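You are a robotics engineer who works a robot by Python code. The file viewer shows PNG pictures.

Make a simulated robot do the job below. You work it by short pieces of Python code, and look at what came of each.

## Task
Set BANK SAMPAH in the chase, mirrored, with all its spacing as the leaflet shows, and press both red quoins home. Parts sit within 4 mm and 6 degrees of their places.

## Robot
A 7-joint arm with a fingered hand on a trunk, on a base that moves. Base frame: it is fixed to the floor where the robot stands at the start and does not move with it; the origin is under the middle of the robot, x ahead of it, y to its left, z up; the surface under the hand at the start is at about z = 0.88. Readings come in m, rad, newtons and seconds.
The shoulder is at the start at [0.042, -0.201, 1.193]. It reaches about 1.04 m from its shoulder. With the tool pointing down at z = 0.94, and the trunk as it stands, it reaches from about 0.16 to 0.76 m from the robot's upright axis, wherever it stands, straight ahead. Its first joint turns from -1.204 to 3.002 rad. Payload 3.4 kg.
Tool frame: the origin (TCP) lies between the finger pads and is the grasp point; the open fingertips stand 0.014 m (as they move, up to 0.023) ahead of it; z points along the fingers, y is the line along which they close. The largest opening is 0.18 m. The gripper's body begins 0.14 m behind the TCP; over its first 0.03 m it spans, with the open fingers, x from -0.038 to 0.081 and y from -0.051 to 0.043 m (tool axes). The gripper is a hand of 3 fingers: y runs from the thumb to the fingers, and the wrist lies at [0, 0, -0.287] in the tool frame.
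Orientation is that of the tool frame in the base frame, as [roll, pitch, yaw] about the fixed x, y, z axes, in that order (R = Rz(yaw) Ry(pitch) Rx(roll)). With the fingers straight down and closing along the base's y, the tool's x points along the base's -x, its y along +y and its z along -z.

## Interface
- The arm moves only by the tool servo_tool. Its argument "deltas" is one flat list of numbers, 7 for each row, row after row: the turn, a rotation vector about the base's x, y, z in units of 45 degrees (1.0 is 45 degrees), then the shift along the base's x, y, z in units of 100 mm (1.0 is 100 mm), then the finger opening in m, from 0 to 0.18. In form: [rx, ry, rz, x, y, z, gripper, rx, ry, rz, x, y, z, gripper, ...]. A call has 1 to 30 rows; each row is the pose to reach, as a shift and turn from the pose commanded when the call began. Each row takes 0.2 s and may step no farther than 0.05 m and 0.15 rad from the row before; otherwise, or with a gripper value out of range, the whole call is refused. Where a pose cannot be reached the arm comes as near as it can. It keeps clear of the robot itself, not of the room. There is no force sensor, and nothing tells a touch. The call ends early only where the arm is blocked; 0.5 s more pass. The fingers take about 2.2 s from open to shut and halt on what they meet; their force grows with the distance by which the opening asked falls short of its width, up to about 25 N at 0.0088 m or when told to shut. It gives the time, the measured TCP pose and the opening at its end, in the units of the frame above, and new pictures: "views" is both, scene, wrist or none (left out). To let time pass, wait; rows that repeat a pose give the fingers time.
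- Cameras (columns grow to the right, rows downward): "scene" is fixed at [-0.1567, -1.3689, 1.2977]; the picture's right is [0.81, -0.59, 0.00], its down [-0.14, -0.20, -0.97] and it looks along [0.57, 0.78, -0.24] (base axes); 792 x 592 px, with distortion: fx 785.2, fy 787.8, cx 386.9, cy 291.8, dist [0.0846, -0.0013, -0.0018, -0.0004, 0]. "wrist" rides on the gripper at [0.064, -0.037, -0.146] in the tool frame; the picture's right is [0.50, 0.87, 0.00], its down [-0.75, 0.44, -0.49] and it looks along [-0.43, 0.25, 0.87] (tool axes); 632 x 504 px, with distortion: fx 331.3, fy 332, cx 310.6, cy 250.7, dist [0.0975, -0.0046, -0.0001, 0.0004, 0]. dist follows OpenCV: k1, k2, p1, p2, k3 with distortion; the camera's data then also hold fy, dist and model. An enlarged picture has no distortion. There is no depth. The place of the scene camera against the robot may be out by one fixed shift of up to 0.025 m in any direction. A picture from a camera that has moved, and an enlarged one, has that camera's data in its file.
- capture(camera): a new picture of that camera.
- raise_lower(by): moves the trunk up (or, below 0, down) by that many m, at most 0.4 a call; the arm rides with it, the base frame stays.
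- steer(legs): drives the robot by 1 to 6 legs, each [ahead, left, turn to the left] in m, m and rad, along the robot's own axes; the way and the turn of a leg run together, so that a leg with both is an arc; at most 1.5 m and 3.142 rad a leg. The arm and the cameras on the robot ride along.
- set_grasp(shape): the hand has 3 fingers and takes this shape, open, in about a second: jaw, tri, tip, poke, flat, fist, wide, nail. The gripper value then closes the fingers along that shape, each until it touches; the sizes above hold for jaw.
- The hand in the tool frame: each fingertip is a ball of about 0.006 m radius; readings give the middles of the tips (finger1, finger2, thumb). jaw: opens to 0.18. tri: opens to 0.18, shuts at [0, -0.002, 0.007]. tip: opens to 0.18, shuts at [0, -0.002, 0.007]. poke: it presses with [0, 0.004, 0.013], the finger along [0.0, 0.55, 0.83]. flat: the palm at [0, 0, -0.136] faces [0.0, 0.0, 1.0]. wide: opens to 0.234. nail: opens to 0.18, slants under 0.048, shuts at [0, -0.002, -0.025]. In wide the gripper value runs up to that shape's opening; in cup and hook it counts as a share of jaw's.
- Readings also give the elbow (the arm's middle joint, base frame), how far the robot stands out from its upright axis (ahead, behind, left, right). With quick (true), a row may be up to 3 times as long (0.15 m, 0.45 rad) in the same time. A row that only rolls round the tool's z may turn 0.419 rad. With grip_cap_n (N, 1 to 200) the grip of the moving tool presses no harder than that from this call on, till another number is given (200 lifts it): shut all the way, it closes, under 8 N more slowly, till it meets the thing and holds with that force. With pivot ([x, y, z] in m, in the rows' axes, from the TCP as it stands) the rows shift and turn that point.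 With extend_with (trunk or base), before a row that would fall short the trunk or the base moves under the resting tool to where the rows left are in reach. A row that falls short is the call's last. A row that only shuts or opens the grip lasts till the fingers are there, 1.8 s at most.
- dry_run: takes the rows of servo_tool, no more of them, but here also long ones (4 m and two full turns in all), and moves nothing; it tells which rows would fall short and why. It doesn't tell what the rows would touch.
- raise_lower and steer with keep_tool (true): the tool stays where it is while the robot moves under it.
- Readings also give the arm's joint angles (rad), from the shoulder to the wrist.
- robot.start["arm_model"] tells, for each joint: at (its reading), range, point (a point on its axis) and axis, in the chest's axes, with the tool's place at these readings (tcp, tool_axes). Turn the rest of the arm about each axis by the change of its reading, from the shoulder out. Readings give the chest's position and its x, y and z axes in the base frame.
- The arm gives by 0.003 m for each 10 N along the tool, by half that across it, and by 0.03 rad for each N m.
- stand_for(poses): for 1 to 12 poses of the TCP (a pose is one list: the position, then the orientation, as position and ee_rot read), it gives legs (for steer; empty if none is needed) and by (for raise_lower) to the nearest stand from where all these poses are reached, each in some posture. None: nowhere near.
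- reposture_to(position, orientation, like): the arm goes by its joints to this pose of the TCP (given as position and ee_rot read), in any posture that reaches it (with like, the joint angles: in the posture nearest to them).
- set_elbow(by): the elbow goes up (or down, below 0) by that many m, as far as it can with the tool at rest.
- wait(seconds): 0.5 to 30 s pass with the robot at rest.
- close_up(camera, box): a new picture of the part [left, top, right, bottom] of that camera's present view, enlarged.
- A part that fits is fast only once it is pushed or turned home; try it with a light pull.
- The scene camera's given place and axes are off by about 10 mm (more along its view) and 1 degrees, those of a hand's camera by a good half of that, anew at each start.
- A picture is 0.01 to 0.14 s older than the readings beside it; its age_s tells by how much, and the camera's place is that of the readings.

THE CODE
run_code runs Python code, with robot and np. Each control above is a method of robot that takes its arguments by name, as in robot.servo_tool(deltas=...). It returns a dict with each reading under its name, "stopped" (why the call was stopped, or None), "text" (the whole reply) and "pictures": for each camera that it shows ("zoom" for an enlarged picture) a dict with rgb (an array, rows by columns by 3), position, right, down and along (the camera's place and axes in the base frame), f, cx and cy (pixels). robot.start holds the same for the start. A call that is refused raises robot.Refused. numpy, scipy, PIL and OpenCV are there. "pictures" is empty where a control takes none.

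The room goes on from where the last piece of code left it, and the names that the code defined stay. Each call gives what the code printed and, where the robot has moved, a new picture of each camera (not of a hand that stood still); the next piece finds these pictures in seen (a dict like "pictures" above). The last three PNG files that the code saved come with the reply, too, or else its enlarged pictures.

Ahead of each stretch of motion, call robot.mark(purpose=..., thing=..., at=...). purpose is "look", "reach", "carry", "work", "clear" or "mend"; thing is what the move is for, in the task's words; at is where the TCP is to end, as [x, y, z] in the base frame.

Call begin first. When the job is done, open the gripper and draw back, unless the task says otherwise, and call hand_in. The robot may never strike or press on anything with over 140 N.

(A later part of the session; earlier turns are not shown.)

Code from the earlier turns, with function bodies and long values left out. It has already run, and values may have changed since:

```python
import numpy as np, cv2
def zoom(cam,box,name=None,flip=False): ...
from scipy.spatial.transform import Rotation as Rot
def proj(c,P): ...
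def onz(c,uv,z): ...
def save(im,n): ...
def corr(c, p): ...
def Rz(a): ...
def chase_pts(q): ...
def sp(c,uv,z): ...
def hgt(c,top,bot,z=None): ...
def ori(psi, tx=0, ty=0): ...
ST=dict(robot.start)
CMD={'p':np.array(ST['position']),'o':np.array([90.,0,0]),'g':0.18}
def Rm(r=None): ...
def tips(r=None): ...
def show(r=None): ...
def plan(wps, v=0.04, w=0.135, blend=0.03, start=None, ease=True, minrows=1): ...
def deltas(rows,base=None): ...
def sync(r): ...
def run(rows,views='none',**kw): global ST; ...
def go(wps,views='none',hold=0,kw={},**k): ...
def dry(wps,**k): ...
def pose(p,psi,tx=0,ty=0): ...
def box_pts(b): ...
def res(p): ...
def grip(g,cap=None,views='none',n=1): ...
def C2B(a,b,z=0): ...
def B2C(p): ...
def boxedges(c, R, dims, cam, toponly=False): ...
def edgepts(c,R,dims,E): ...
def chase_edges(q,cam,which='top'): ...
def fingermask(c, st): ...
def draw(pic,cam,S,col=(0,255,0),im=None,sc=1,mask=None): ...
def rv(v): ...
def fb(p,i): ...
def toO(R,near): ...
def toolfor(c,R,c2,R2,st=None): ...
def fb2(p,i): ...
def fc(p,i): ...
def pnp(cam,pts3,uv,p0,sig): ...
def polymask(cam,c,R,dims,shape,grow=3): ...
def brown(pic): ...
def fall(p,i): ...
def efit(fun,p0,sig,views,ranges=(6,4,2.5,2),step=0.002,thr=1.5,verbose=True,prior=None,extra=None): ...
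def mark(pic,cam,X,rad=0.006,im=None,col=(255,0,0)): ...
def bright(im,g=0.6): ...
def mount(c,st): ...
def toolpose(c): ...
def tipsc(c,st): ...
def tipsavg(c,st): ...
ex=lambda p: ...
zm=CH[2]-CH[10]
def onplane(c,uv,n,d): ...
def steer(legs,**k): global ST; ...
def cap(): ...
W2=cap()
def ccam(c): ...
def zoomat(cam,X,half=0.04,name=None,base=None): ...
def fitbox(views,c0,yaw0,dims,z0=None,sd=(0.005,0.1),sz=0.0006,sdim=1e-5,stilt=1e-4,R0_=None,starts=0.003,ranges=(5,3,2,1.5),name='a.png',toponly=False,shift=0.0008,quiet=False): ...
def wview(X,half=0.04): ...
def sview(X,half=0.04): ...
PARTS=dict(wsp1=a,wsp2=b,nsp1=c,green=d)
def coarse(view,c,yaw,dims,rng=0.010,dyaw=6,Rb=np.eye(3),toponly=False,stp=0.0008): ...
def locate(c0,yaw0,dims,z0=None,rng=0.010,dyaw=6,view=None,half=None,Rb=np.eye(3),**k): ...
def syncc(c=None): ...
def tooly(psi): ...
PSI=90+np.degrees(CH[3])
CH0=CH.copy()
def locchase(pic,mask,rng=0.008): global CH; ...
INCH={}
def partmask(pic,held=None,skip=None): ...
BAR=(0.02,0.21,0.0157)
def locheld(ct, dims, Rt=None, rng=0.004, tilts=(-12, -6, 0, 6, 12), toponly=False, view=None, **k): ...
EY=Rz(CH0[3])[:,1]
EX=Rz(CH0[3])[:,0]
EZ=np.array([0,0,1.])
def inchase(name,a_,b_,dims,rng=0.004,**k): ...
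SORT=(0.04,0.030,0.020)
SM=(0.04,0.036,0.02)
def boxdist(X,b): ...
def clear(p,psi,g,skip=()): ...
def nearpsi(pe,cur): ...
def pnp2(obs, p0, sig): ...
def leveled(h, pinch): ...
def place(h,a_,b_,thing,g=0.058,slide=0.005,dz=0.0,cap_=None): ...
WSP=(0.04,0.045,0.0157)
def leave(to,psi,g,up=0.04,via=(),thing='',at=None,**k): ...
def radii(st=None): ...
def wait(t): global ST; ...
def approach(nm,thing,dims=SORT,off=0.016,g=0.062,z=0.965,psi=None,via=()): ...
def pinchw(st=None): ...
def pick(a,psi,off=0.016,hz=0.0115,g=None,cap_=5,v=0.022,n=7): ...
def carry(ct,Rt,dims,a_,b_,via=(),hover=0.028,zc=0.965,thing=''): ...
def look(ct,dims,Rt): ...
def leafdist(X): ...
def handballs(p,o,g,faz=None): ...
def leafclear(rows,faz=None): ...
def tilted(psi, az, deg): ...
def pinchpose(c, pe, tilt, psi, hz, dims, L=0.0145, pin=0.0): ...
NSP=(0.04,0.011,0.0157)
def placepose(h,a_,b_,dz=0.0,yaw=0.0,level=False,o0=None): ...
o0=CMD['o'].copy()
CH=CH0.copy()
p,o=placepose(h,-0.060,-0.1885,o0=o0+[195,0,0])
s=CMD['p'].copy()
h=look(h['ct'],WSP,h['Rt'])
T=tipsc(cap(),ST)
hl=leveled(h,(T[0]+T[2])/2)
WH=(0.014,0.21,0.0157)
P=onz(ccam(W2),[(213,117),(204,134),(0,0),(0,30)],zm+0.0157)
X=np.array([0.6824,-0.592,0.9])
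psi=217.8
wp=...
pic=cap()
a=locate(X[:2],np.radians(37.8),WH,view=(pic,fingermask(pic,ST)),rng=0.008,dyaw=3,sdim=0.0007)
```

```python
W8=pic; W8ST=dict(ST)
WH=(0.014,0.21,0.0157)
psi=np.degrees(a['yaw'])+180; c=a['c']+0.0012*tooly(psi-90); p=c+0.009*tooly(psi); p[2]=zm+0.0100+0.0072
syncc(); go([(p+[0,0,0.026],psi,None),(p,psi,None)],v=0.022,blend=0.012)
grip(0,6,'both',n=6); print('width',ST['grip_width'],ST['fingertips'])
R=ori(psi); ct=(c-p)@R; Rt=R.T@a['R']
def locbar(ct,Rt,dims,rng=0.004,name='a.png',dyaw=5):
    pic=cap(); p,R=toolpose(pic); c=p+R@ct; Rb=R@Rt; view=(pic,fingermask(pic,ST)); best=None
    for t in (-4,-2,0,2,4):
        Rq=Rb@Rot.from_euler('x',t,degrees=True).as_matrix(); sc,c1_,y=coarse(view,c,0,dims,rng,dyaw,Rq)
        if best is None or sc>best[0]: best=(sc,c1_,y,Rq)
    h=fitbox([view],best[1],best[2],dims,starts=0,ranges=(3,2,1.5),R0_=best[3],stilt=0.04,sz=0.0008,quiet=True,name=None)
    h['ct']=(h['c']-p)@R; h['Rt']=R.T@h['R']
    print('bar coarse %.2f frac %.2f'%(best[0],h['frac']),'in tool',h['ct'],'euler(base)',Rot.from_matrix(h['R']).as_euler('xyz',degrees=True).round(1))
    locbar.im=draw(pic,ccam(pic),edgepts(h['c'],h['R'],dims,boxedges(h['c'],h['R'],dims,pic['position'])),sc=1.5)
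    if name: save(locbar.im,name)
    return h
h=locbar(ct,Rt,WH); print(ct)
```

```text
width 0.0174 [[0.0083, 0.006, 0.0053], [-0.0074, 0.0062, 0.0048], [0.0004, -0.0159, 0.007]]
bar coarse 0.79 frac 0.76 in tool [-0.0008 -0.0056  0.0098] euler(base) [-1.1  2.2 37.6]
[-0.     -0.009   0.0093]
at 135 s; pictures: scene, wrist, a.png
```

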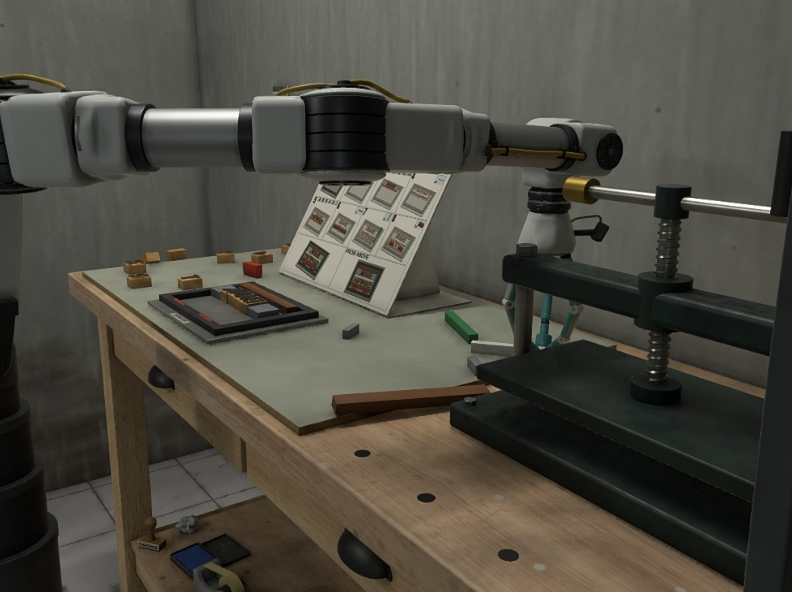

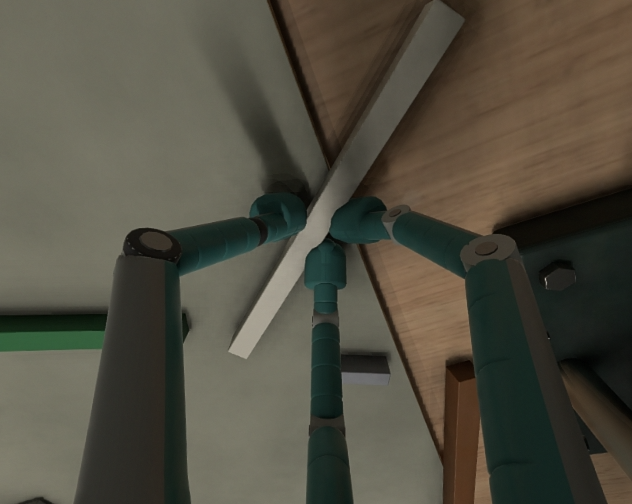

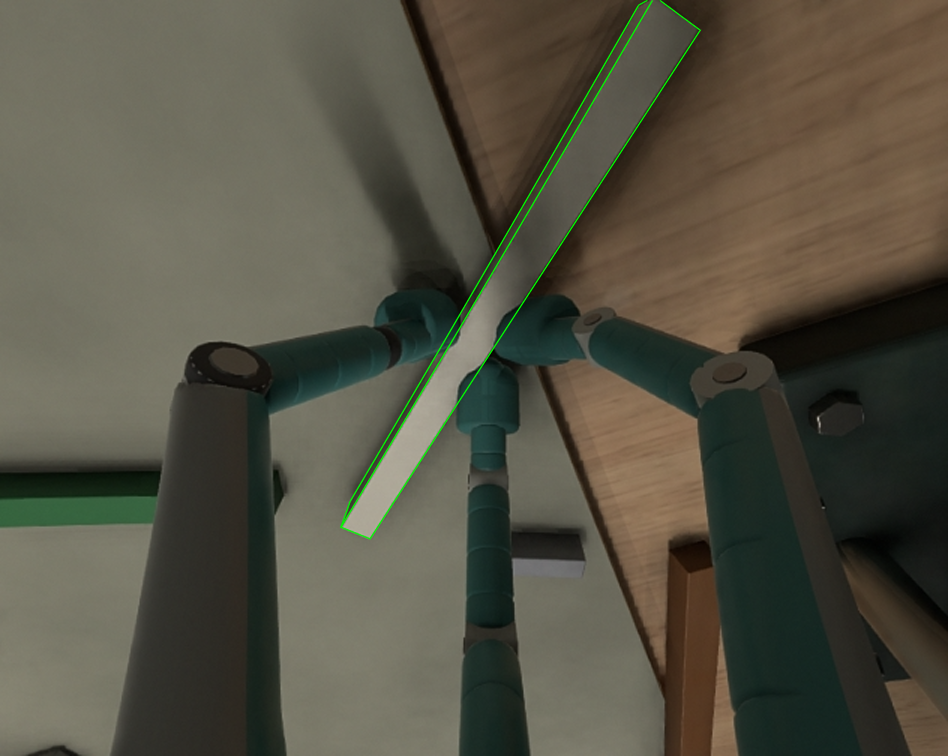

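```python
CH=CH0.copy()
carry(h['ct'],h['Rt'],WH,-0.106,-0.1035,thing='white spacing strip',via=[[0.56,-0.44,0.972]],zc=0.97,hover=0.03)
h=locbar(h['ct'],h['Rt'],WH,name=None)
pic=cap(); pc=locchase(pic,partmask(pic,h))
q=B2C(h['c']); print('bar in chase',q, (tipsc(pic,ST)-h['c'])@h['R'])
P=chase_pts(CH); save(draw(pic,ccam(pic),[(P[u],P[v]) for u,v in chase_edges(CH,pic['position'],'all')],(255,255,0),locbar.im,1.5),'a.png')
```

```text
t 139.5 width 0.0146 radii [0.0082 0.0071 0.014 ] pinch 0.0206 q [1.747, 0.332, -1.66, 1.881, -1.478, 1.496, 1.59]
bar coarse 0.47 frac 0.30 in tool [ 0.0014 -0.0089  0.0098] euler(base) [-1.9  2.7  1.3]
chase off [-0.0016 -0.0016 -0.0004] yaw 0.05 frac 0.83 sd [0.0003 0.0003 0.0002]
bar in chase [-0.1015 -0.1072  0.0391] [[-0.015  -0.0037  0.0034]
 [-0.0137  0.0073  0.0035]
 [ 0.0051  0.0012  0.0032]]
at 139 s; pictures: scene, wrist, a.png
```

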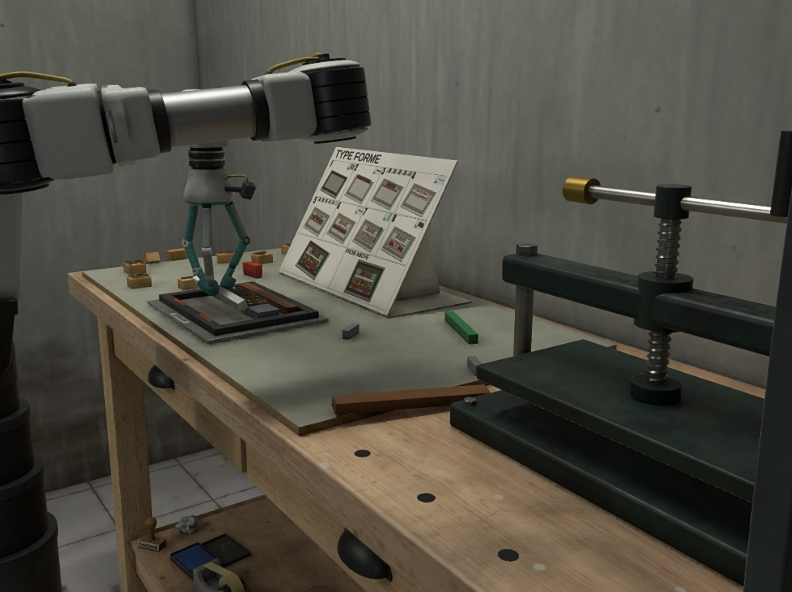

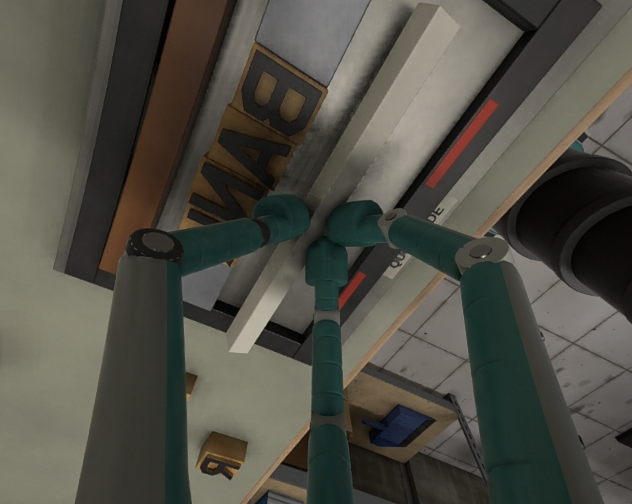

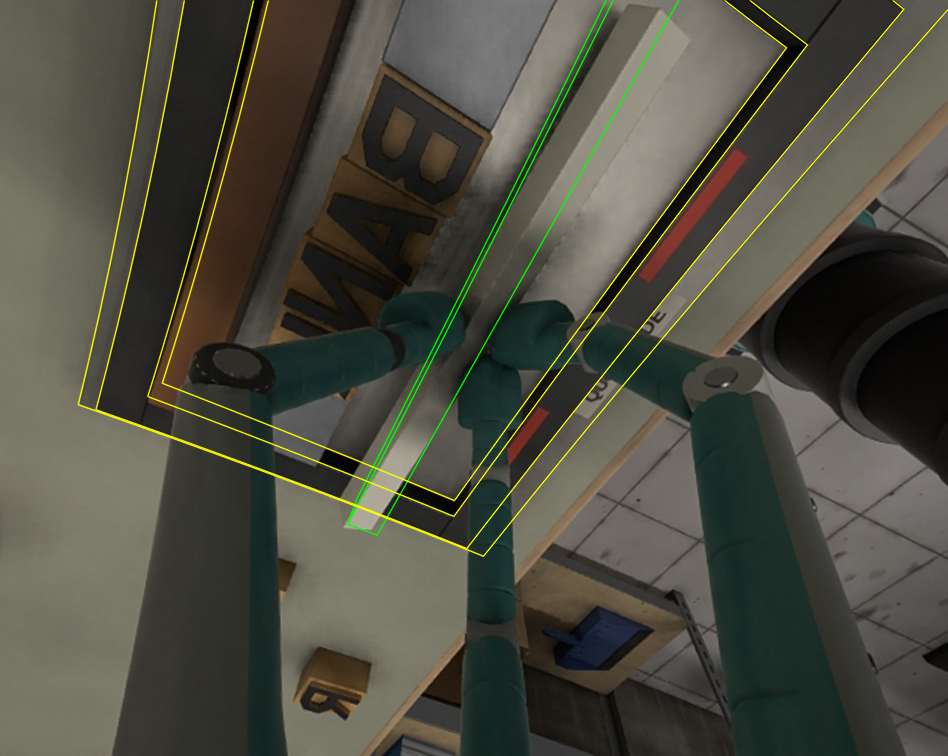

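```python
ka=zoom('wrist',[385,0,495,88]); kb=zoom('wrist',[195,290,305,378]); kc=zoom('scene',[170,255,280,337])
save(np.concatenate([bright(ka['rgb'],0.8),bright(kb['rgb'],0.8)],1),'a.png'); save(bright(kc['rgb'],0.7),'b.png'); print(ST['fingertips'])
```

```text
[[0.006, 0.0056, 0.0056], [-0.005, 0.0051, 0.0059], [-0.0003, -0.014, 0.0069]]
at 139 s; pictures: a.png, b.png
```

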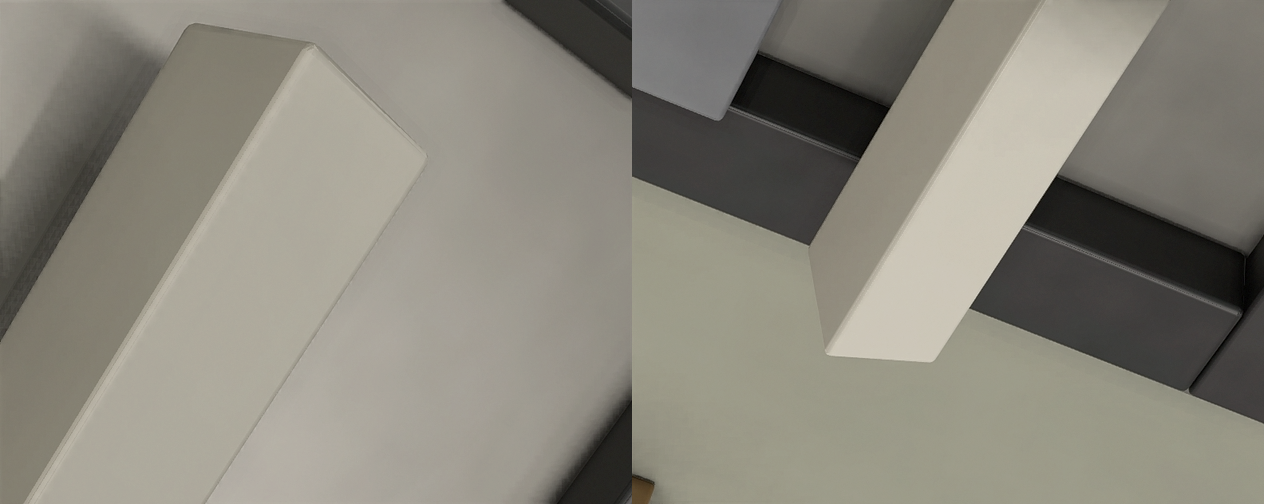

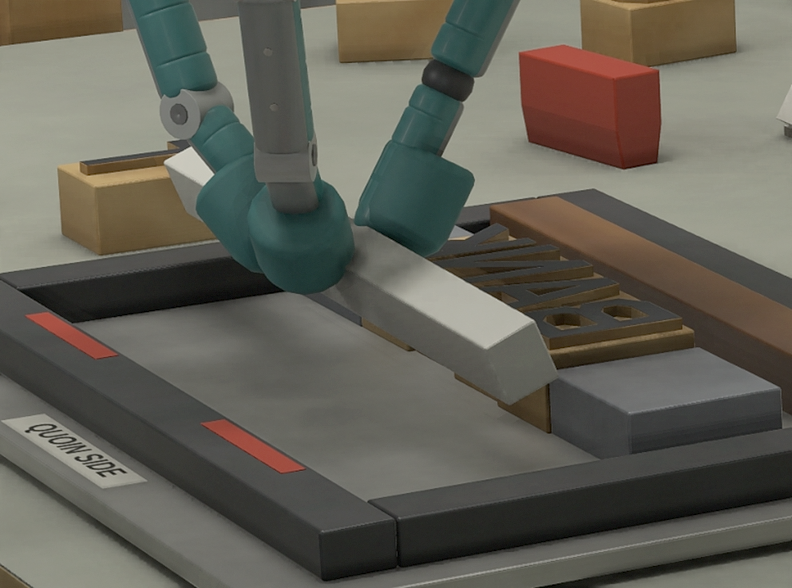

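```python
hx,hy,hz=0.007,0.105,0.00785
obs=[(ka,(hx,-hy,-hz),(190,22)),(ka,(hx,-hy,hz),(312,44)),(ka,(-hx,-hy,hz),(429,157)),
     (kb,(hx,hy,hz),(195,355)),(kb,(-hx,hy,hz),(303,362)),(kb,(hx,hy,-hz),(176,246)),
     (kc,(-hx,-hy,hz),(488,349)),(kc,(hx,-hy,hz),(535,322)),(kc,(hx,-hy,-hz),(558,376)),(kc,(-hx,-hy,-hz),(510,404)),(kc,(-hx,hy,hz),(164,161))]
pk,e=pnp2(obs,np.r_[h['c'],0,-0.4,-0.03,0,0,0],np.r_[[.01]*3,[.3]*3,[.002]*3]); print(pk,e.round(1))
p,R=toolpose(cap()); h=dict(c=pk[:3],R=rv(pk[3:6]),dims=WH); h['ct']=(h['c']-p)@R; h['Rt']=R.T@h['R']
print(h['ct'],(tipsc(cap(),ST)-h['c'])@h['R']); print('in chase',B2C(h['c']),'axis',h['R'][:,1]@Rz(CH[3]),'up',h['R'][:,2]@Rz(CH[3]))
```

```text
[ 0.3924 -0.0984  0.9337  0.0074 -0.3647 -0.0475  0.0011  0.0002  0.0008] [-1.1 -0.1 -0.  -0.9  1.1  1.2 -0.6 -0.5  0.4 -0.1 -0.   0.2 -1.1 -0.   0.6 -0.7  1.1  0.4 -0.   0.7 -0.8 -0.3 -0.3  0.2 -0.6  0.   0.1 -0.1  0.6
  0.1  0.4]
[-0.0005 -0.0063  0.0154] [[-0.0076 -0.0062  0.0135]
 [-0.0073  0.0047  0.0128]
 [ 0.0102 -0.      0.0052]]
in chase [-0.1041 -0.1053  0.0335] axis [0.0127 0.9998 0.0158] up [-0.3565 -0.0102  0.9342]
at 139 s; pictures: none, as the robot has not moved
```

```python
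p0_,R=syncc()
d=C2B(-0.107,-0.1072,0.0100)-h['c']; p=p0_+d; o=CMD['o']+[0.7,0,0]
go([(p+[0,0,0.012],o,None),(p,o,None)],v=0.010,blend=0.006); show()
robot.mark(purpose='clear',thing='white spacing strip',at=[float(x) for x in p])
grip(0.032,None,'both'); show()
pic=cap(); locchase(pic,partmask(pic,dict(c=C2B(-0.104,-0.107,0.008),R=Rz(CH[3]),dims=(0.02,0.21,0.016))))
def barin(name,a_,b_,dims,rng=0.005,dyaw=2,yaw=0):
    pic=cap(); c=C2B(a_,b_,dims[2]/2); f=locate(c,CH[3]+yaw,dims,rng=rng,dyaw=dyaw,view=(pic,fingermask(pic,ST)),quiet=True,name=None); q=B2C(f['c']); INCH[name]=(q[0],q[1],f['yaw']-CH[3],tuple(dims))
    print(name,'a %.1f b %.1f yaw %.2f  | head %.1f foot %.1f left %.1f right %.1f frac %.2f'%(q[0]*1e3,q[1]*1e3,np.degrees(f['yaw']-CH[3]),(q[0]+dims[0]/2)*1e3,(q[0]-dims[0]/2)*1e3,(q[1]+dims[1]/2)*1e3,(q[1]-dims[1]/2)*1e3,f['frac']))
    save(draw(pic,ccam(pic),edgepts(f['c'],f['R'],dims,boxedges(f['c'],f['R'],dims,pic['position'])),sc=1.4),'a.png'); return f
barin('white',-0.104,-0.107,WH)
kc=zoom('scene',[170,255,280,337]); save(bright(kc['rgb'],0.7),'b.png')
```

```text
t 140.6 p [ 0.385  -0.0993  0.9261] psi 177.2 z [ 0.002 -0.002 -1.   ] g 0.0145 stop None
  tips [[0.006, 0.0056, 0.0056], [-0.005, 0.0051, 0.0059], [-0.0003, -0.014, 0.0069]] 
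  q [1.714, 0.333, -1.684, 1.894, -1.518, 1.468, 1.602] elbow [0.407, -0.4493, 1.2484] base [-0.0014, -0.1509, 0.0] chest [0.02, -0.1559, 1.2206]
t 141.5 p [ 0.385  -0.0981  0.9261] psi 177.2 z [ 0.002 -0.002 -1.   ] g 0.0319 stop None
  tips [[0.0195, 0.0113, 0.0068], [-0.0197, 0.0112, 0.0071], [-0.0004, -0.0219, 0.0082]] 
  q [1.714, 0.332, -1.684, 1.892, -1.518, 1.468, 1.599] elbow [0.407, -0.4493, 1.2484] base [-0.0014, -0.1509, 0.0] chest [0.0199, -0.1559, 1.2206]
chase off [ 0.0006  0.0004 -0.0008] yaw 0.14 frac 0.75 sd [0.0003 0.0003 0.0001]
white a -104.0 b -107.1 yaw -1.67  | head -97.0 foot -111.0 left -2.1 right -212.1 frac 0.86
at 142 s; pictures: scene, wrist, a.png, b.png
```

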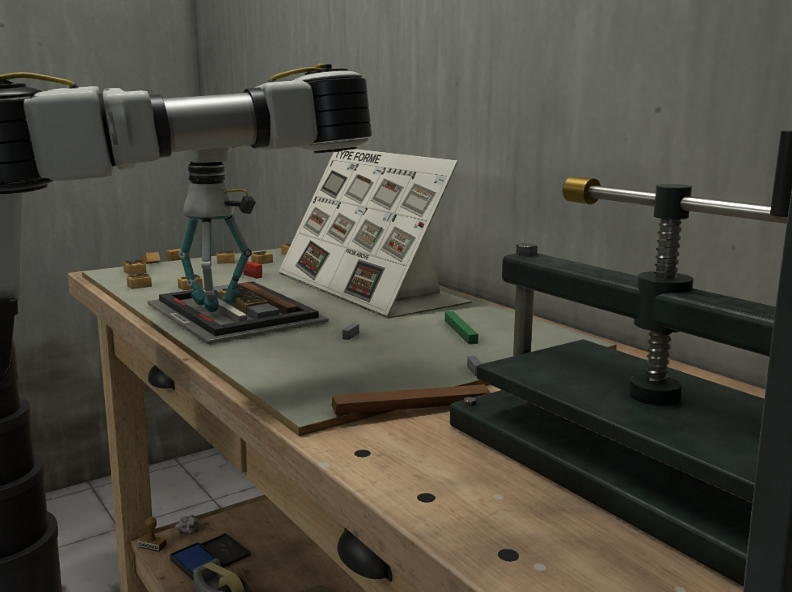

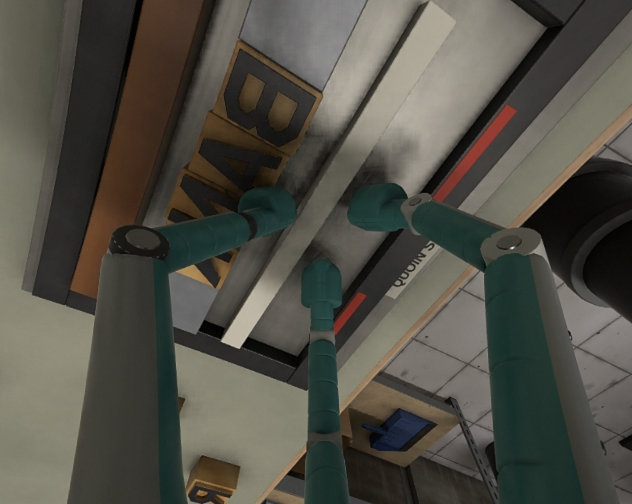

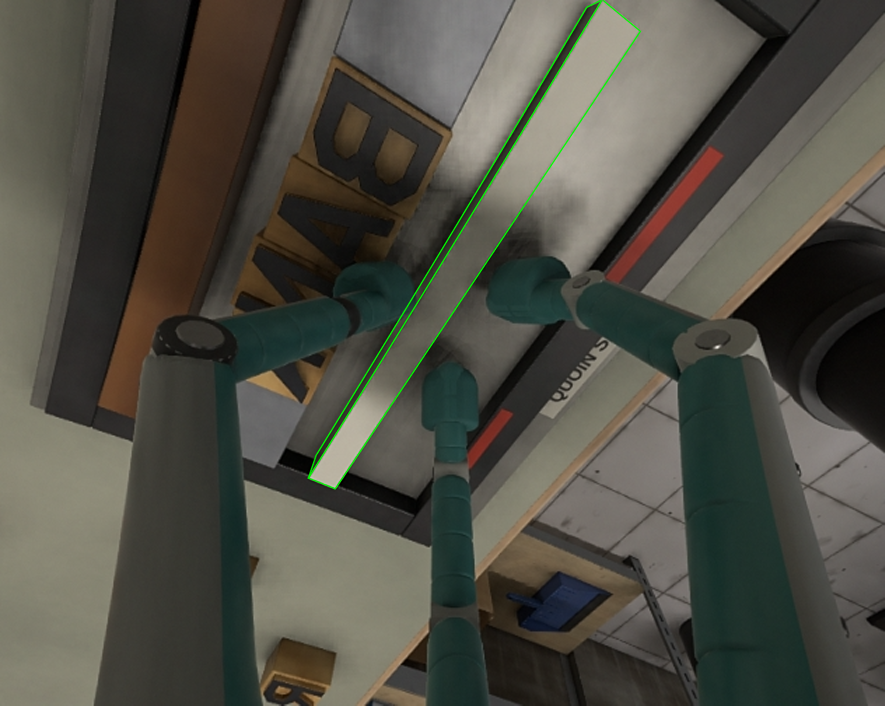

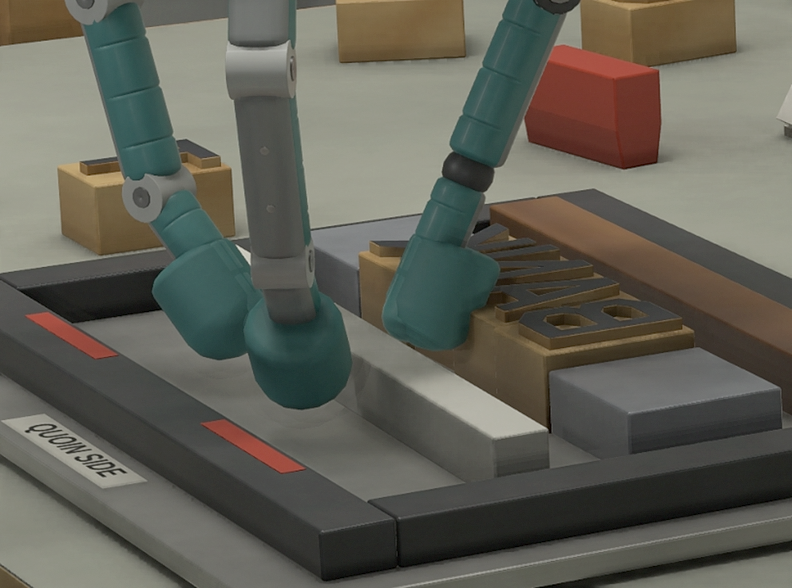

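```python
def pushpose(a_,b_,hgt,tilt,g,psi=None,pe=None):
    # two fingers (on the side pe) with their line's middle at chase (a,b,hgt); wrist leans toward pe
    pe=np.degrees(CH[3])+180 if pe is None else pe; psi=pe if psi is None else psi
    o=tilted(psi,pe,tilt); R=ori(*o); Lv=rv(np.radians(tilt)*tooly(pe+90))@tooly(pe)
    return C2B(a_,b_,hgt)-(g/2+0.006)/2*Lv-0.0072*R[:,2],o,g
T=B2C(tipsc(cap(),ST)); print(T)
a0,b0,h0=T[:2].mean(0)
wp=[pushpose(a0,b0,h0+0.001,11,0.032),pushpose(a0,b0,h0,22,0.034),pushpose(-0.125,-0.106,0.014,25,0.06),pushpose(-0.124,-0.106,0.0088,25,0.085),pushpose(-0.116,-0.106,0.0085,25,0.085),pushpose(-0.0785,-0.1042,0.0085,25,0.085)]
syncc(); dry(wp,blend=0.003)
robot.mark(purpose='work',thing='white spacing strip and first line',at=[float(x) for x in wp[-1][0]])
r1=plan(wp[:5],v=0.02,w=0.10,blend=0.003); st=dict(p=r1[-1,:3],o=r1[-1,3:6],g=r1[-1,6])
run(np.r_[r1[:-1],plan(wp[5:],v=0.007,start=st)],'both'); show()
pic=cap(); INCH['white']=(-0.067,-0.106,0,WH)
for k_ in ('wspL','K','N','A1','B','wspR'): INCH[k_]=(-0.040,)+INCH[k_][1:]
locchase(pic,partmask(pic)); print(B2C(tipsc(pic,ST)))
kc=zoom('scene',[190,262,320,345]); save(bright(kc['rgb'],0.7),'b.png')
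```

```text
[[-0.1247 -0.1268  0.0185]
 [-0.1239 -0.0876  0.0181]
 [-0.0911 -0.1074  0.0171]]
every row is in reach
fingertips at the last pose, as now bent (base frame): [[0.43, -0.116, 0.914], [0.431, -0.077, 0.914], [0.461, -0.098, 0.927]]
t 144.7 p [ 0.4366 -0.0963  0.9257] psi 178.4 z [ 0.423 -0.012 -0.906] g 0.0844 stop None
  tips [[0.0418, 0.0246, 0.0078], [-0.0419, 0.0257, 0.0071], [-0.0001, -0.0479, 0.0088]] 
  q [1.899, 0.227, -1.852, 2.054, -1.855, 1.382, 1.902] elbow [0.4026, -0.4094, 1.3169] base [-0.0014, -0.1509, 0.0] chest [0.0174, -0.1561, 1.2217]
chase off [-0.0001 -0.0009  0.0006] yaw 0.06 frac 0.86 sd [0.0003 0.0003 0.0002]
[[-0.0796 -0.1459  0.0076]
 [-0.0812 -0.0622  0.0077]
 [-0.0136 -0.1037  0.0372]]
at 145 s; pictures: scene, wrist, b.png
```

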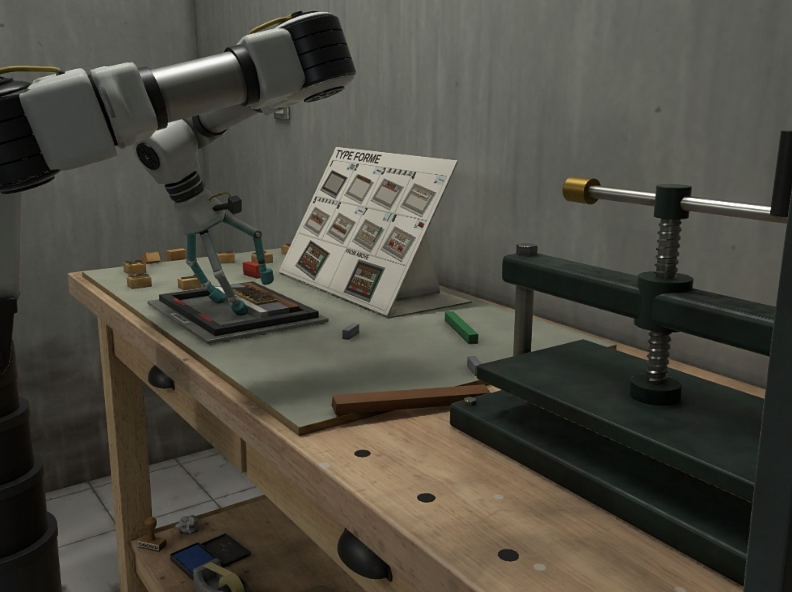

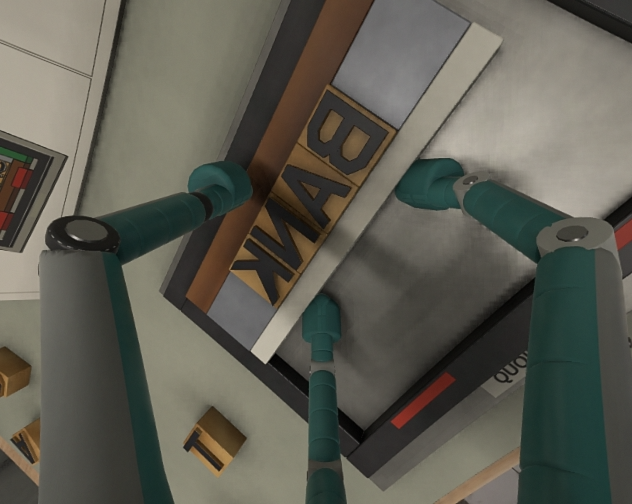

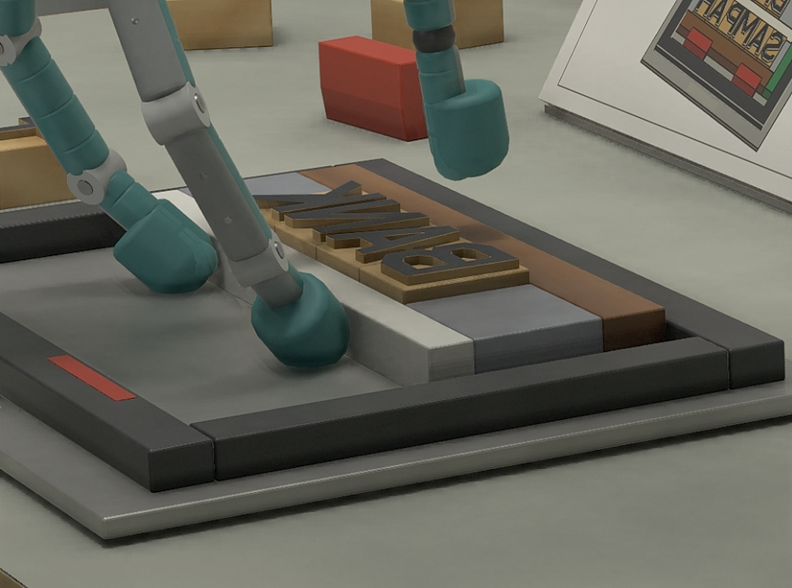

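```python
def layout(a0=0.0,b0=0.0):
    L={}; L['bar1']=(-0.010,-0.105,BAR); b=0
    for n,d in [('wspL',WSP),('K',SORT),('N',SORT),('A1',SORT),('B',SORT),('wspR',WSP)]: L[n]=(-0.040,b-d[1]/2,d); b-=d[1]
    L['white']=(-0.067,-0.105,WH); b=0
    for n,d in [('nspL',NSP),('H',SORT),('A2',SORT),('P',SORT),('M',SM),('A3',SORT),('S',SORT),('nspR',NSP)]: L[n]=(-0.094,b-d[1]/2,d); b-=d[1]
    L['bar2']=(-0.124,-0.105,BAR); L['green']=(-0.067,-0.218,GR)
    return L
NSP=(0.04,0.012,0.0157); GR=(0.134,0.016,0.0157); LAY=layout()
def chaseview(pic,z=0.0157,s=4000,names=(),m=0.022):
    Hh=int((CH[4]+2*m)*s); Ww=int((CH[5]+2*m)*s)
    A,B=np.meshgrid(m-np.arange(Hh)/s,m-np.arange(Ww)/s,indexing='ij'); X=np.stack([A,B,np.full_like(A,z)],-1)@Rz(CH[3]).T+CH[:3]
    uv=proj(ccam(pic),X).astype(np.float32); im=bright(cv2.remap(pic['rgb'],uv[...,0],uv[...,1],cv2.INTER_CUBIC),0.7).copy()
    for n in names:
        a_,b_,d=LAY[n]
        if abs(d[2]-z)<0.002: cv2.rectangle(im,(int((m-b_-d[1]/2)*s),int((m-a_-d[0]/2)*s)),(int((m-b_+d[1]/2)*s),int((m-a_+d[0]/2)*s)),(255,0,255),1)
        else:
            for sa in(-1,1):
                for sb in(-1,1):
                    X=C2B(a_+sa*d[0]/2,b_+sb*d[1]/2,d[2]); c0=ccam(pic)['position']; Y=B2C(c0+(X-c0)*(CH[2]+z-c0[2])/(X[2]-c0[2])); cv2.circle(im,(int((m-Y[1])*s),int((m-Y[0])*s)),3,(0,255,0),1)
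    return im
save(chaseview(cap(),names=['bar1','wspL','K','N','A1','B','wspR','white'])[:480],'b.png')
a=PARTS['nsp1']; pe=np.degrees(a['yaw'])+90; psi=pe+120
p,o=pinchpose(a['c'],pe,0,psi,0.011,NSP)
robot.mark(purpose='reach',thing='narrow grey spacer',at=[float(x) for x in p])
syncc(); s=CMD['p'].copy()
go([(s-0.006*EX+0.003*EZ,None,None),(s-0.008*EX+0.045*EZ,None,None),(np.r_[p[:2],0.962],psi,0.060)],views='both',blend=[0.003,0.02]); show()
a=PARTS['nsp1']=locate(a['c'][:2],a['yaw'],NSP,rng=0.006,sdim=0.0007)
```

```text
t 147.5 p [ 0.5183 -0.3543  0.9617] psi 241.5 z [-0.006  0.002 -1.   ] g 0.0592 stop None
  tips [[0.0315, 0.018, 0.0069], [-0.032, 0.0173, 0.0086], [0.0, -0.0372, 0.0074]] 
  q [1.869, 0.88, -1.838, 1.721, -1.426, 1.477, -0.26] elbow [0.2989, -0.6317, 1.2804] base [-0.0014, -0.1509, 0.0] chest [0.0198, -0.1583, 1.2227]
coarse 0.90 [ 0.0028 -0.0012  0.    ] fit c [ 0.5129 -0.3427  0.9018] yaw 31.6 tilt [-0. -0.] dims [0.0394 0.0111 0.0158] frac 0.61 moved [-0.0001 -0.     -0.0001] shifts []
at 148 s; pictures: scene, wrist, b.png, a.png
```

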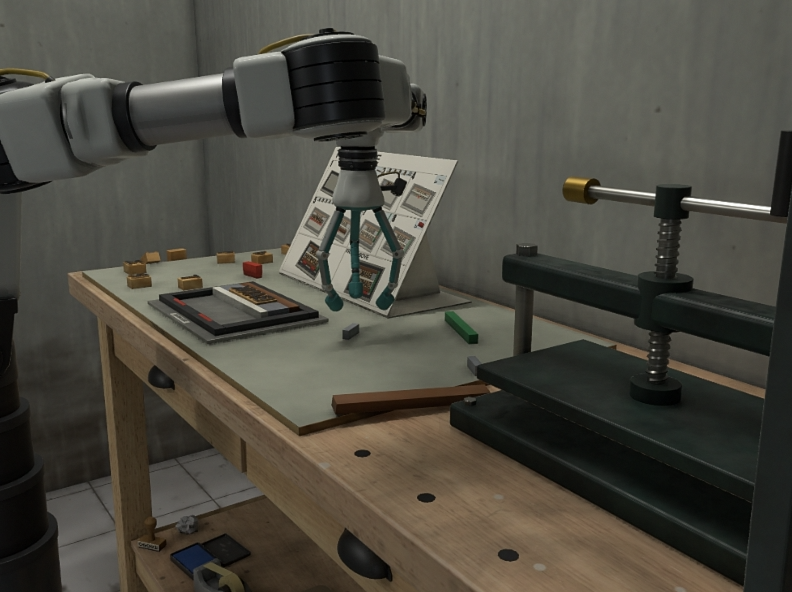

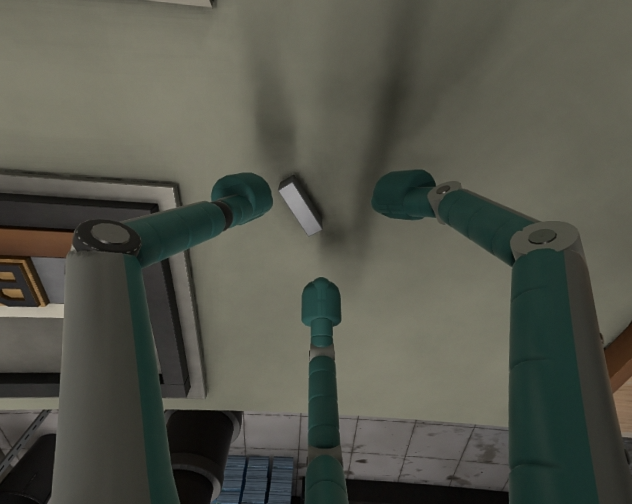

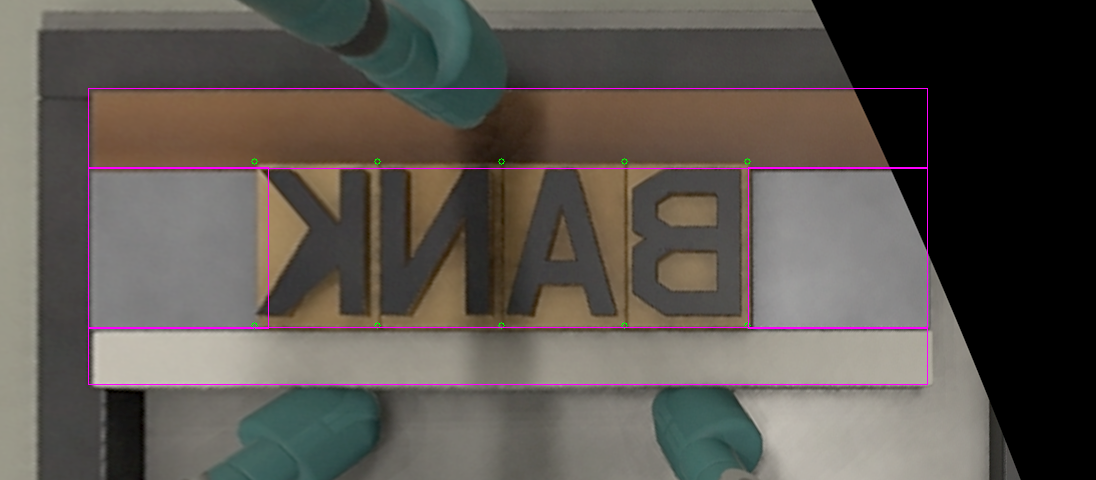

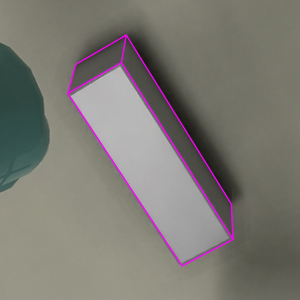

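```python
NSP=(0.04,0.0115,0.0157)
pe=np.degrees(a['yaw'])+90; psi=pe+120
p,o=pinchpose(a['c'],pe,0,psi,0.0105,NSP,L=0.0148)
syncc(); go([(p+[0,0,0.022],o,None),(p,o,None)],v=0.018,blend=0.01)
grip(0.042,4.5,'both',n=6); print('width',ST['grip_width'],'radii',radii(),pinchw())
R=ori(*o); Rt=R.T@a['R']; ct=(a['c']-p)@R
h=locheld(ct,NSP,Rt,tilts=(-6,0,6)); print(ct); print((tipsc(cap(),ST)-h['c'])@h['R'])
```

```text
width 0.0422 radii [0.0223 0.028  0.028 ] 0.049370537773048416
held coarse 0.73 frac 0.68 in tool [-0.0122 -0.0042  0.0102] euler(base) [-6.8  0.2 32.8]
[-0.0128 -0.0074  0.0098]
[[ 0.0022 -0.0353  0.0002]
 [-0.0224  0.0001  0.0032]
 [ 0.0269  0.0003  0.0024]]
at 151 s; pictures: scene, wrist, a.png
```

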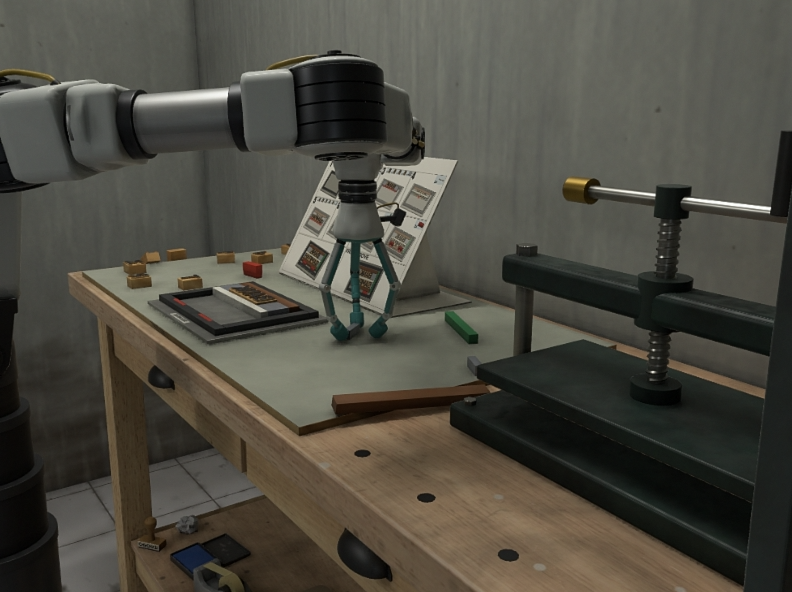

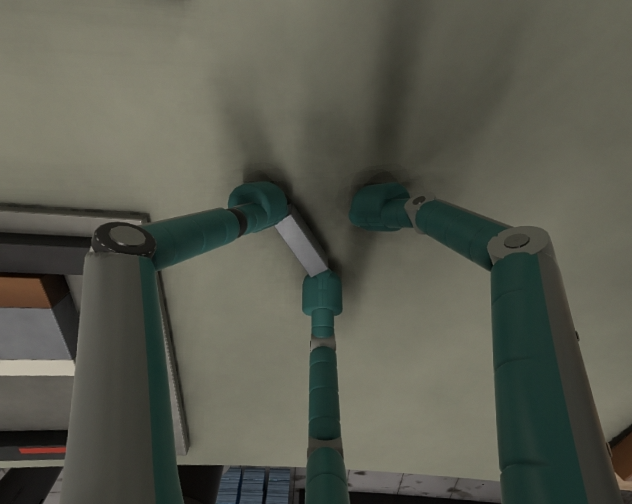

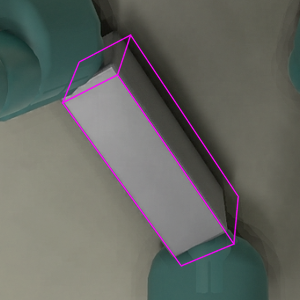

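```python
CH=CH0.copy()
tg=C2B(-0.0945,-0.0135)-0.014*EY
robot.mark(purpose='carry',thing='narrow grey spacer',at=[float(tg[0]),float(tg[1]),0.922])
syncc(); s=CMD['p'].copy()
first=plan([(s+[0,0,0.012],None,None)],v=0.006,ease=False); st=dict(p=first[-1,:3],o=first[-1,3:6],g=first[-1,6])
run(np.r_[first,plan([([s[0],s[1],0.958],None,None),([tg[0]+0.003,-0.358,0.958],tilted(PSI+120,178,14),None)],blend=0.02,start=st)])
print(ST['grip_width'],radii(),pinchw()); assert pinchw()>0.042 and radii().max()>0.025
steer([[0,tg[1]+0.358-0.003,0]]); show()
def pinchheld(dims,Rt,zoff,roll=(-12,-6,0,6,12),loff=0.0):
    pic=cap(); p,R=toolpose(pic); T=np.array(ST['fingertips']); j=np.argsort(radii())[1:]; mid=T[j].mean(0)
    ct=mid+Rt@np.array([0,loff,-zoff]); h=locheld(ct,dims,Rt,rng=0.0025,tilts=roll)
    ax=h['Rt'][:,0]; e=(mid-h['ct'])@ax; print('along-axis misfit %.4f'%e,'pinch in part',((mid-h['ct'])@h['Rt']).round(4))
    h['ct']=h['ct']+0.6*e*ax; h['c']=p+R@h['ct']; h['pin']=p+R@mid
    return h
def look2(dims,Rt,zoff,**k):
    h=pinchheld(dims,Rt,zoff,**k); i1=fitbox.im
    pic=cap(); locchase(pic,partmask(pic,h))
    k=zoomat('scene',h['c'],0.04)
    save(np.concatenate([cv2.resize(bright(k['rgb'],0.7),(538,400)),cv2.resize(i1,(400,400))],1),'a.png'); return h
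h=look2(NSP,Rt,0.0028)
```

```text
0.0422 [0.0238 0.0293 0.028 ] 0.050235943307556194
t 156.8 p [ 0.41   -0.0239  0.9594] psi 208.7 z [ 0.239 -0.006 -0.971] g 0.0427 stop None
  tips [[0.0218, 0.0136, 0.007], [-0.0249, 0.0154, 0.0069], [-0.0002, -0.028, 0.0085]] 
  q [2.023, 1.108, -1.892, 2.295, -1.648, 1.398, 0.693] elbow [0.2217, -0.3468, 1.2823] base [0.0041, 0.1794, -0.0] chest [0.0192, 0.1746, 1.2147]
held coarse 0.60 frac 0.83 in tool [-0.0145 -0.0066  0.0107] euler(base) [ 15.9 -13.1  -1.4]
along-axis misfit 0.0007 pinch in part [ 0.0007 -0.0009  0.0034]
chase off [-0.002  0.001  0.   ] yaw -0.05 frac 0.85 sd [0.0003 0.0003 0.0003]
at 157 s; pictures: scene, wrist, a.png
```

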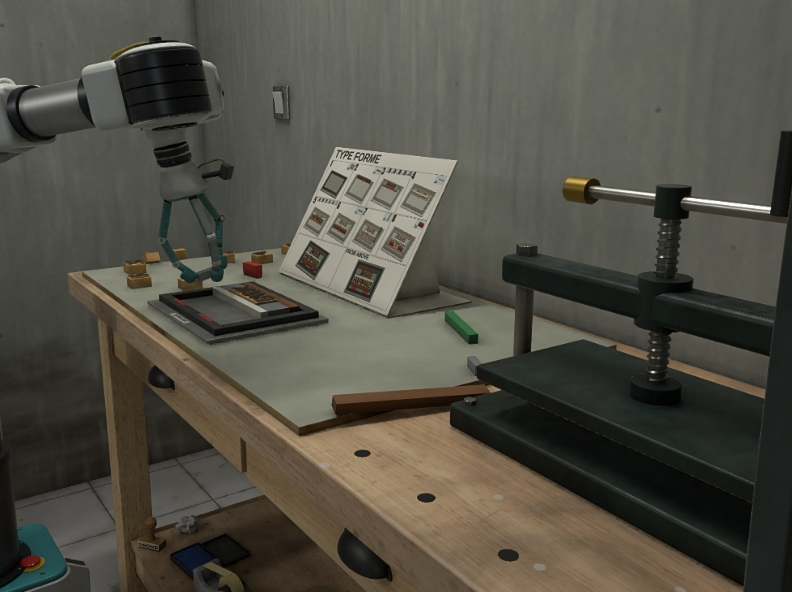

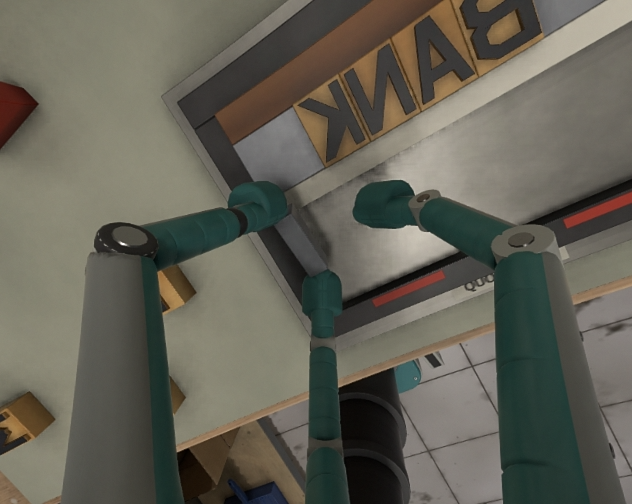

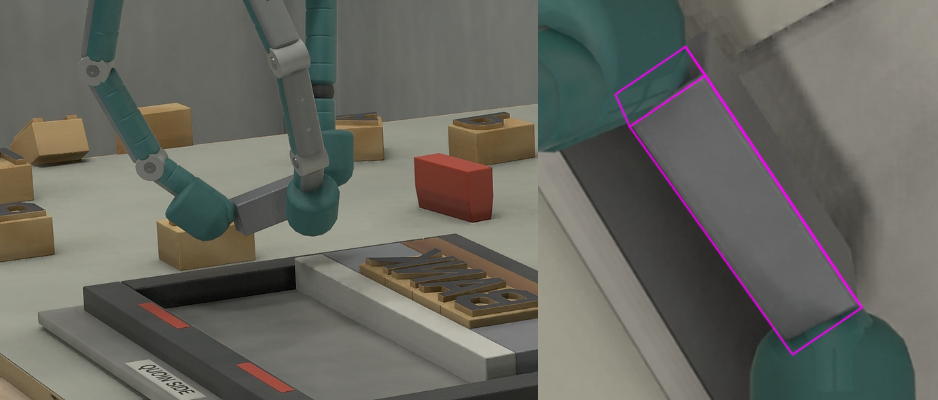

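```python
def stretch(im):
    lo,hi=np.percentile(im,[1,97]); return (255*np.clip((im-lo)/(hi-lo),0,1)**0.8).astype(np.uint8)
ka=zoom('wrist',[250,190,360,290]); kc=zoom('scene',[176,252,232,294])
save(stretch(ka['rgb']),'a.png'); save(stretch(kc['rgb']),'b.png')
```

```text
at 157 s; pictures: a.png, b.png
```

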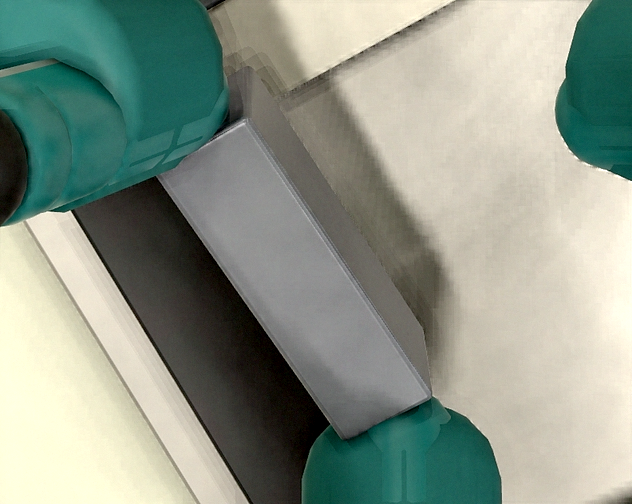

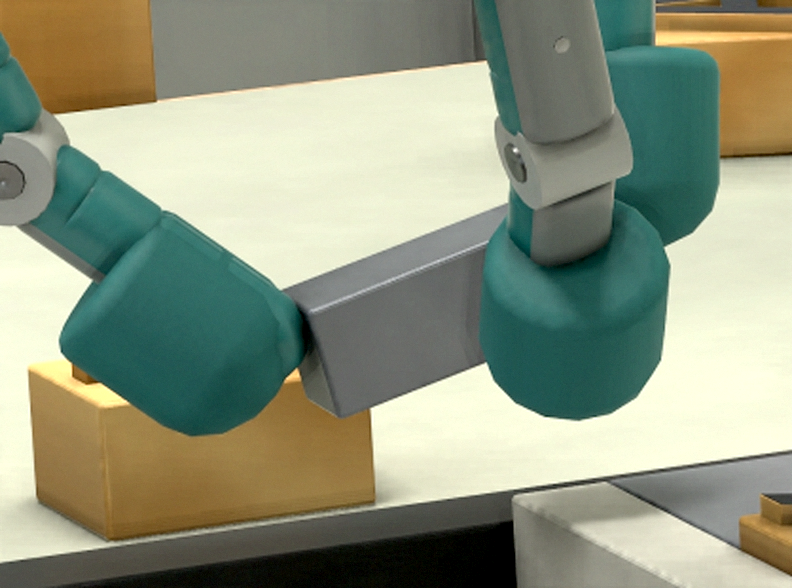

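```python
hx,hy,hz=0.02,0.00575,0.00785
obs=[(ka,(hx,-hy,hz),(247,119)),(ka,(hx,-hy,-hz),(248,64)),(ka,(-hx,-hy,hz),(432,398)),(ka,(-hx,hy,hz),(343,441)),(ka,(-hx,-hy,-hz),(425,335)),(ka,(hx,hy,hz),(157,175)),
     (kc,(-hx,-hy,hz),(311,313)),(kc,(-hx,-hy,-hz),(339,417)),(kc,(-hx,hy,hz),(281,292)),(kc,(-hx,hy,-hz),(306,396))]
def pnpheld(obs,dims,c0,rv0):
    pk,e=pnp2(obs,np.r_[c0,rv0,0,0,0],np.r_[[.01]*3,[.3]*3,[.002]*3]); print('shift',pk[6:],'res',e[:2*len(obs)].round(1))
    p,R=toolpose(cap()); h=dict(c=pk[:3],R=rv(pk[3:6]),dims=dims); h['ct']=(h['c']-p)@R; h['Rt']=R.T@h['R']
    print('ct',h['ct'],'euler',Rot.from_matrix(h['R']).as_euler('xyz',degrees=True).round(1),'\ntips in part',(tipsc(cap(),ST)-h['c'])@h['R']); return h
h=pnpheld(obs,NSP,h['c'],[0,-0.24,-0.03])
```

```text
shift [ 0.0032 -0.0009  0.0011] res [ 0.1 -0.2  0.4  0.8  0.3  0.4  0.9  1.  -1.  -0.8 -0.8 -1.3 -0.2 -0.6  0.7  0.6 -1.4 -0.4  0.6  0.5]
ct [-0.0135 -0.0059  0.0129] euler [  3.1 -13.5  -2. ] 
tips in part [[ 0.0007 -0.0399  0.008 ]
 [-0.0242 -0.0004  0.0059]
 [ 0.0257 -0.0002  0.0046]]
at 157 s; pictures: none, as the robot has not moved
```

```python
def bookpose(h,a_head,b_,dz=0.0,pitch=None,o0=None):
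    # keeps roll as held; pitch (deg, head end up) as held unless given; lowest edge on the bed
    o0=CMD['o'] if o0 is None else o0; Rt_=ori(*o0); Ro=Rt_@h['Rt']; ax=Ro[:,0]
    d=(CH[3]-np.arctan2(ax[1],ax[0])+np.pi)%(2*np.pi)-np.pi; D=Rz(d)
    if pitch is not None: D=rv(-(np.radians(pitch)-np.arcsin(ax[2]))*Rz(CH[3])[:,1])@D
    R2=D@Rt_; Ro=Rz(-CH[3])@R2@h['Rt']; hd=np.array(h['dims'])/2
    foot=Ro@np.array([-hd[0],0,-hd[2]]); low=min((Ro@np.array([-hd[0],s_*hd[1],-hd[2]]))[2] for s_ in(-1,1))
    c=np.array([a_head-2*hd[0],b_,dz])-[foot[0],foot[1],low]
    p=C2B(*c)-R2@h['ct']; T=B2C(p+np.array(ST['fingertips'])@R2.T)
    print('tips in chase at place',T.round(4).tolist())
    return p,toO(R2,o0[0])
def bookplace(h,a_head,b_,thing,slide=0.005,back=0.003,g=0.054,**k):
    p,o=bookpose(h,a_head,b_,**k); syncc()
    off=-slide*EY-back*EX
    go([(p+off+0.022*EZ,o,None),(p+off+0.001*EZ,o,None),(p,o,None)],v=0.011,blend=[0.008,0.002]); print('at',toolpose(cap())[0]-p)
    robot.mark(purpose='clear',thing=thing,at=[float(x) for x in p])
    grip(g,None,'both'); print(ST['grip_width'],radii())
    pic=cap(); locchase(pic,partmask(pic,dict(c=C2B(a_head-0.02,b_,h['dims'][2]/2),R=Rz(CH[3]),dims=h['dims'])))
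bookplace(h,-0.0752,-0.0145,'narrow grey spacer',slide=0.0)
inchase('nspL',-0.0952,-0.0145,NSP); del PARTS['nsp1']
kc=zoom('scene',[165,265,255,332]); save(np.concatenate([cv2.resize(bright(kc['rgb'],0.7),(538,400)),cv2.resize(fitbox.im,(400,400))],1),'a.png')
```

```text
tips in chase at place [[-0.0983, -0.0552, 0.0184], [-0.1225, -0.0157, 0.0126], [-0.0736, -0.0154, 0.0231]]
at [ 0.001  -0.0015 -0.0012]
0.0529 [0.032  0.0321 0.0325]
chase off [-0.0009 -0.0003 -0.0015] yaw 0.01 frac 0.91 sd [0.0003 0.0003 0.0002]
nspL a -96.9 b -15.7 yaw 0.1  | head -76.9 left -9.9 right -21.4 frac 0.66
at 160 s; pictures: scene, wrist, a.png
```

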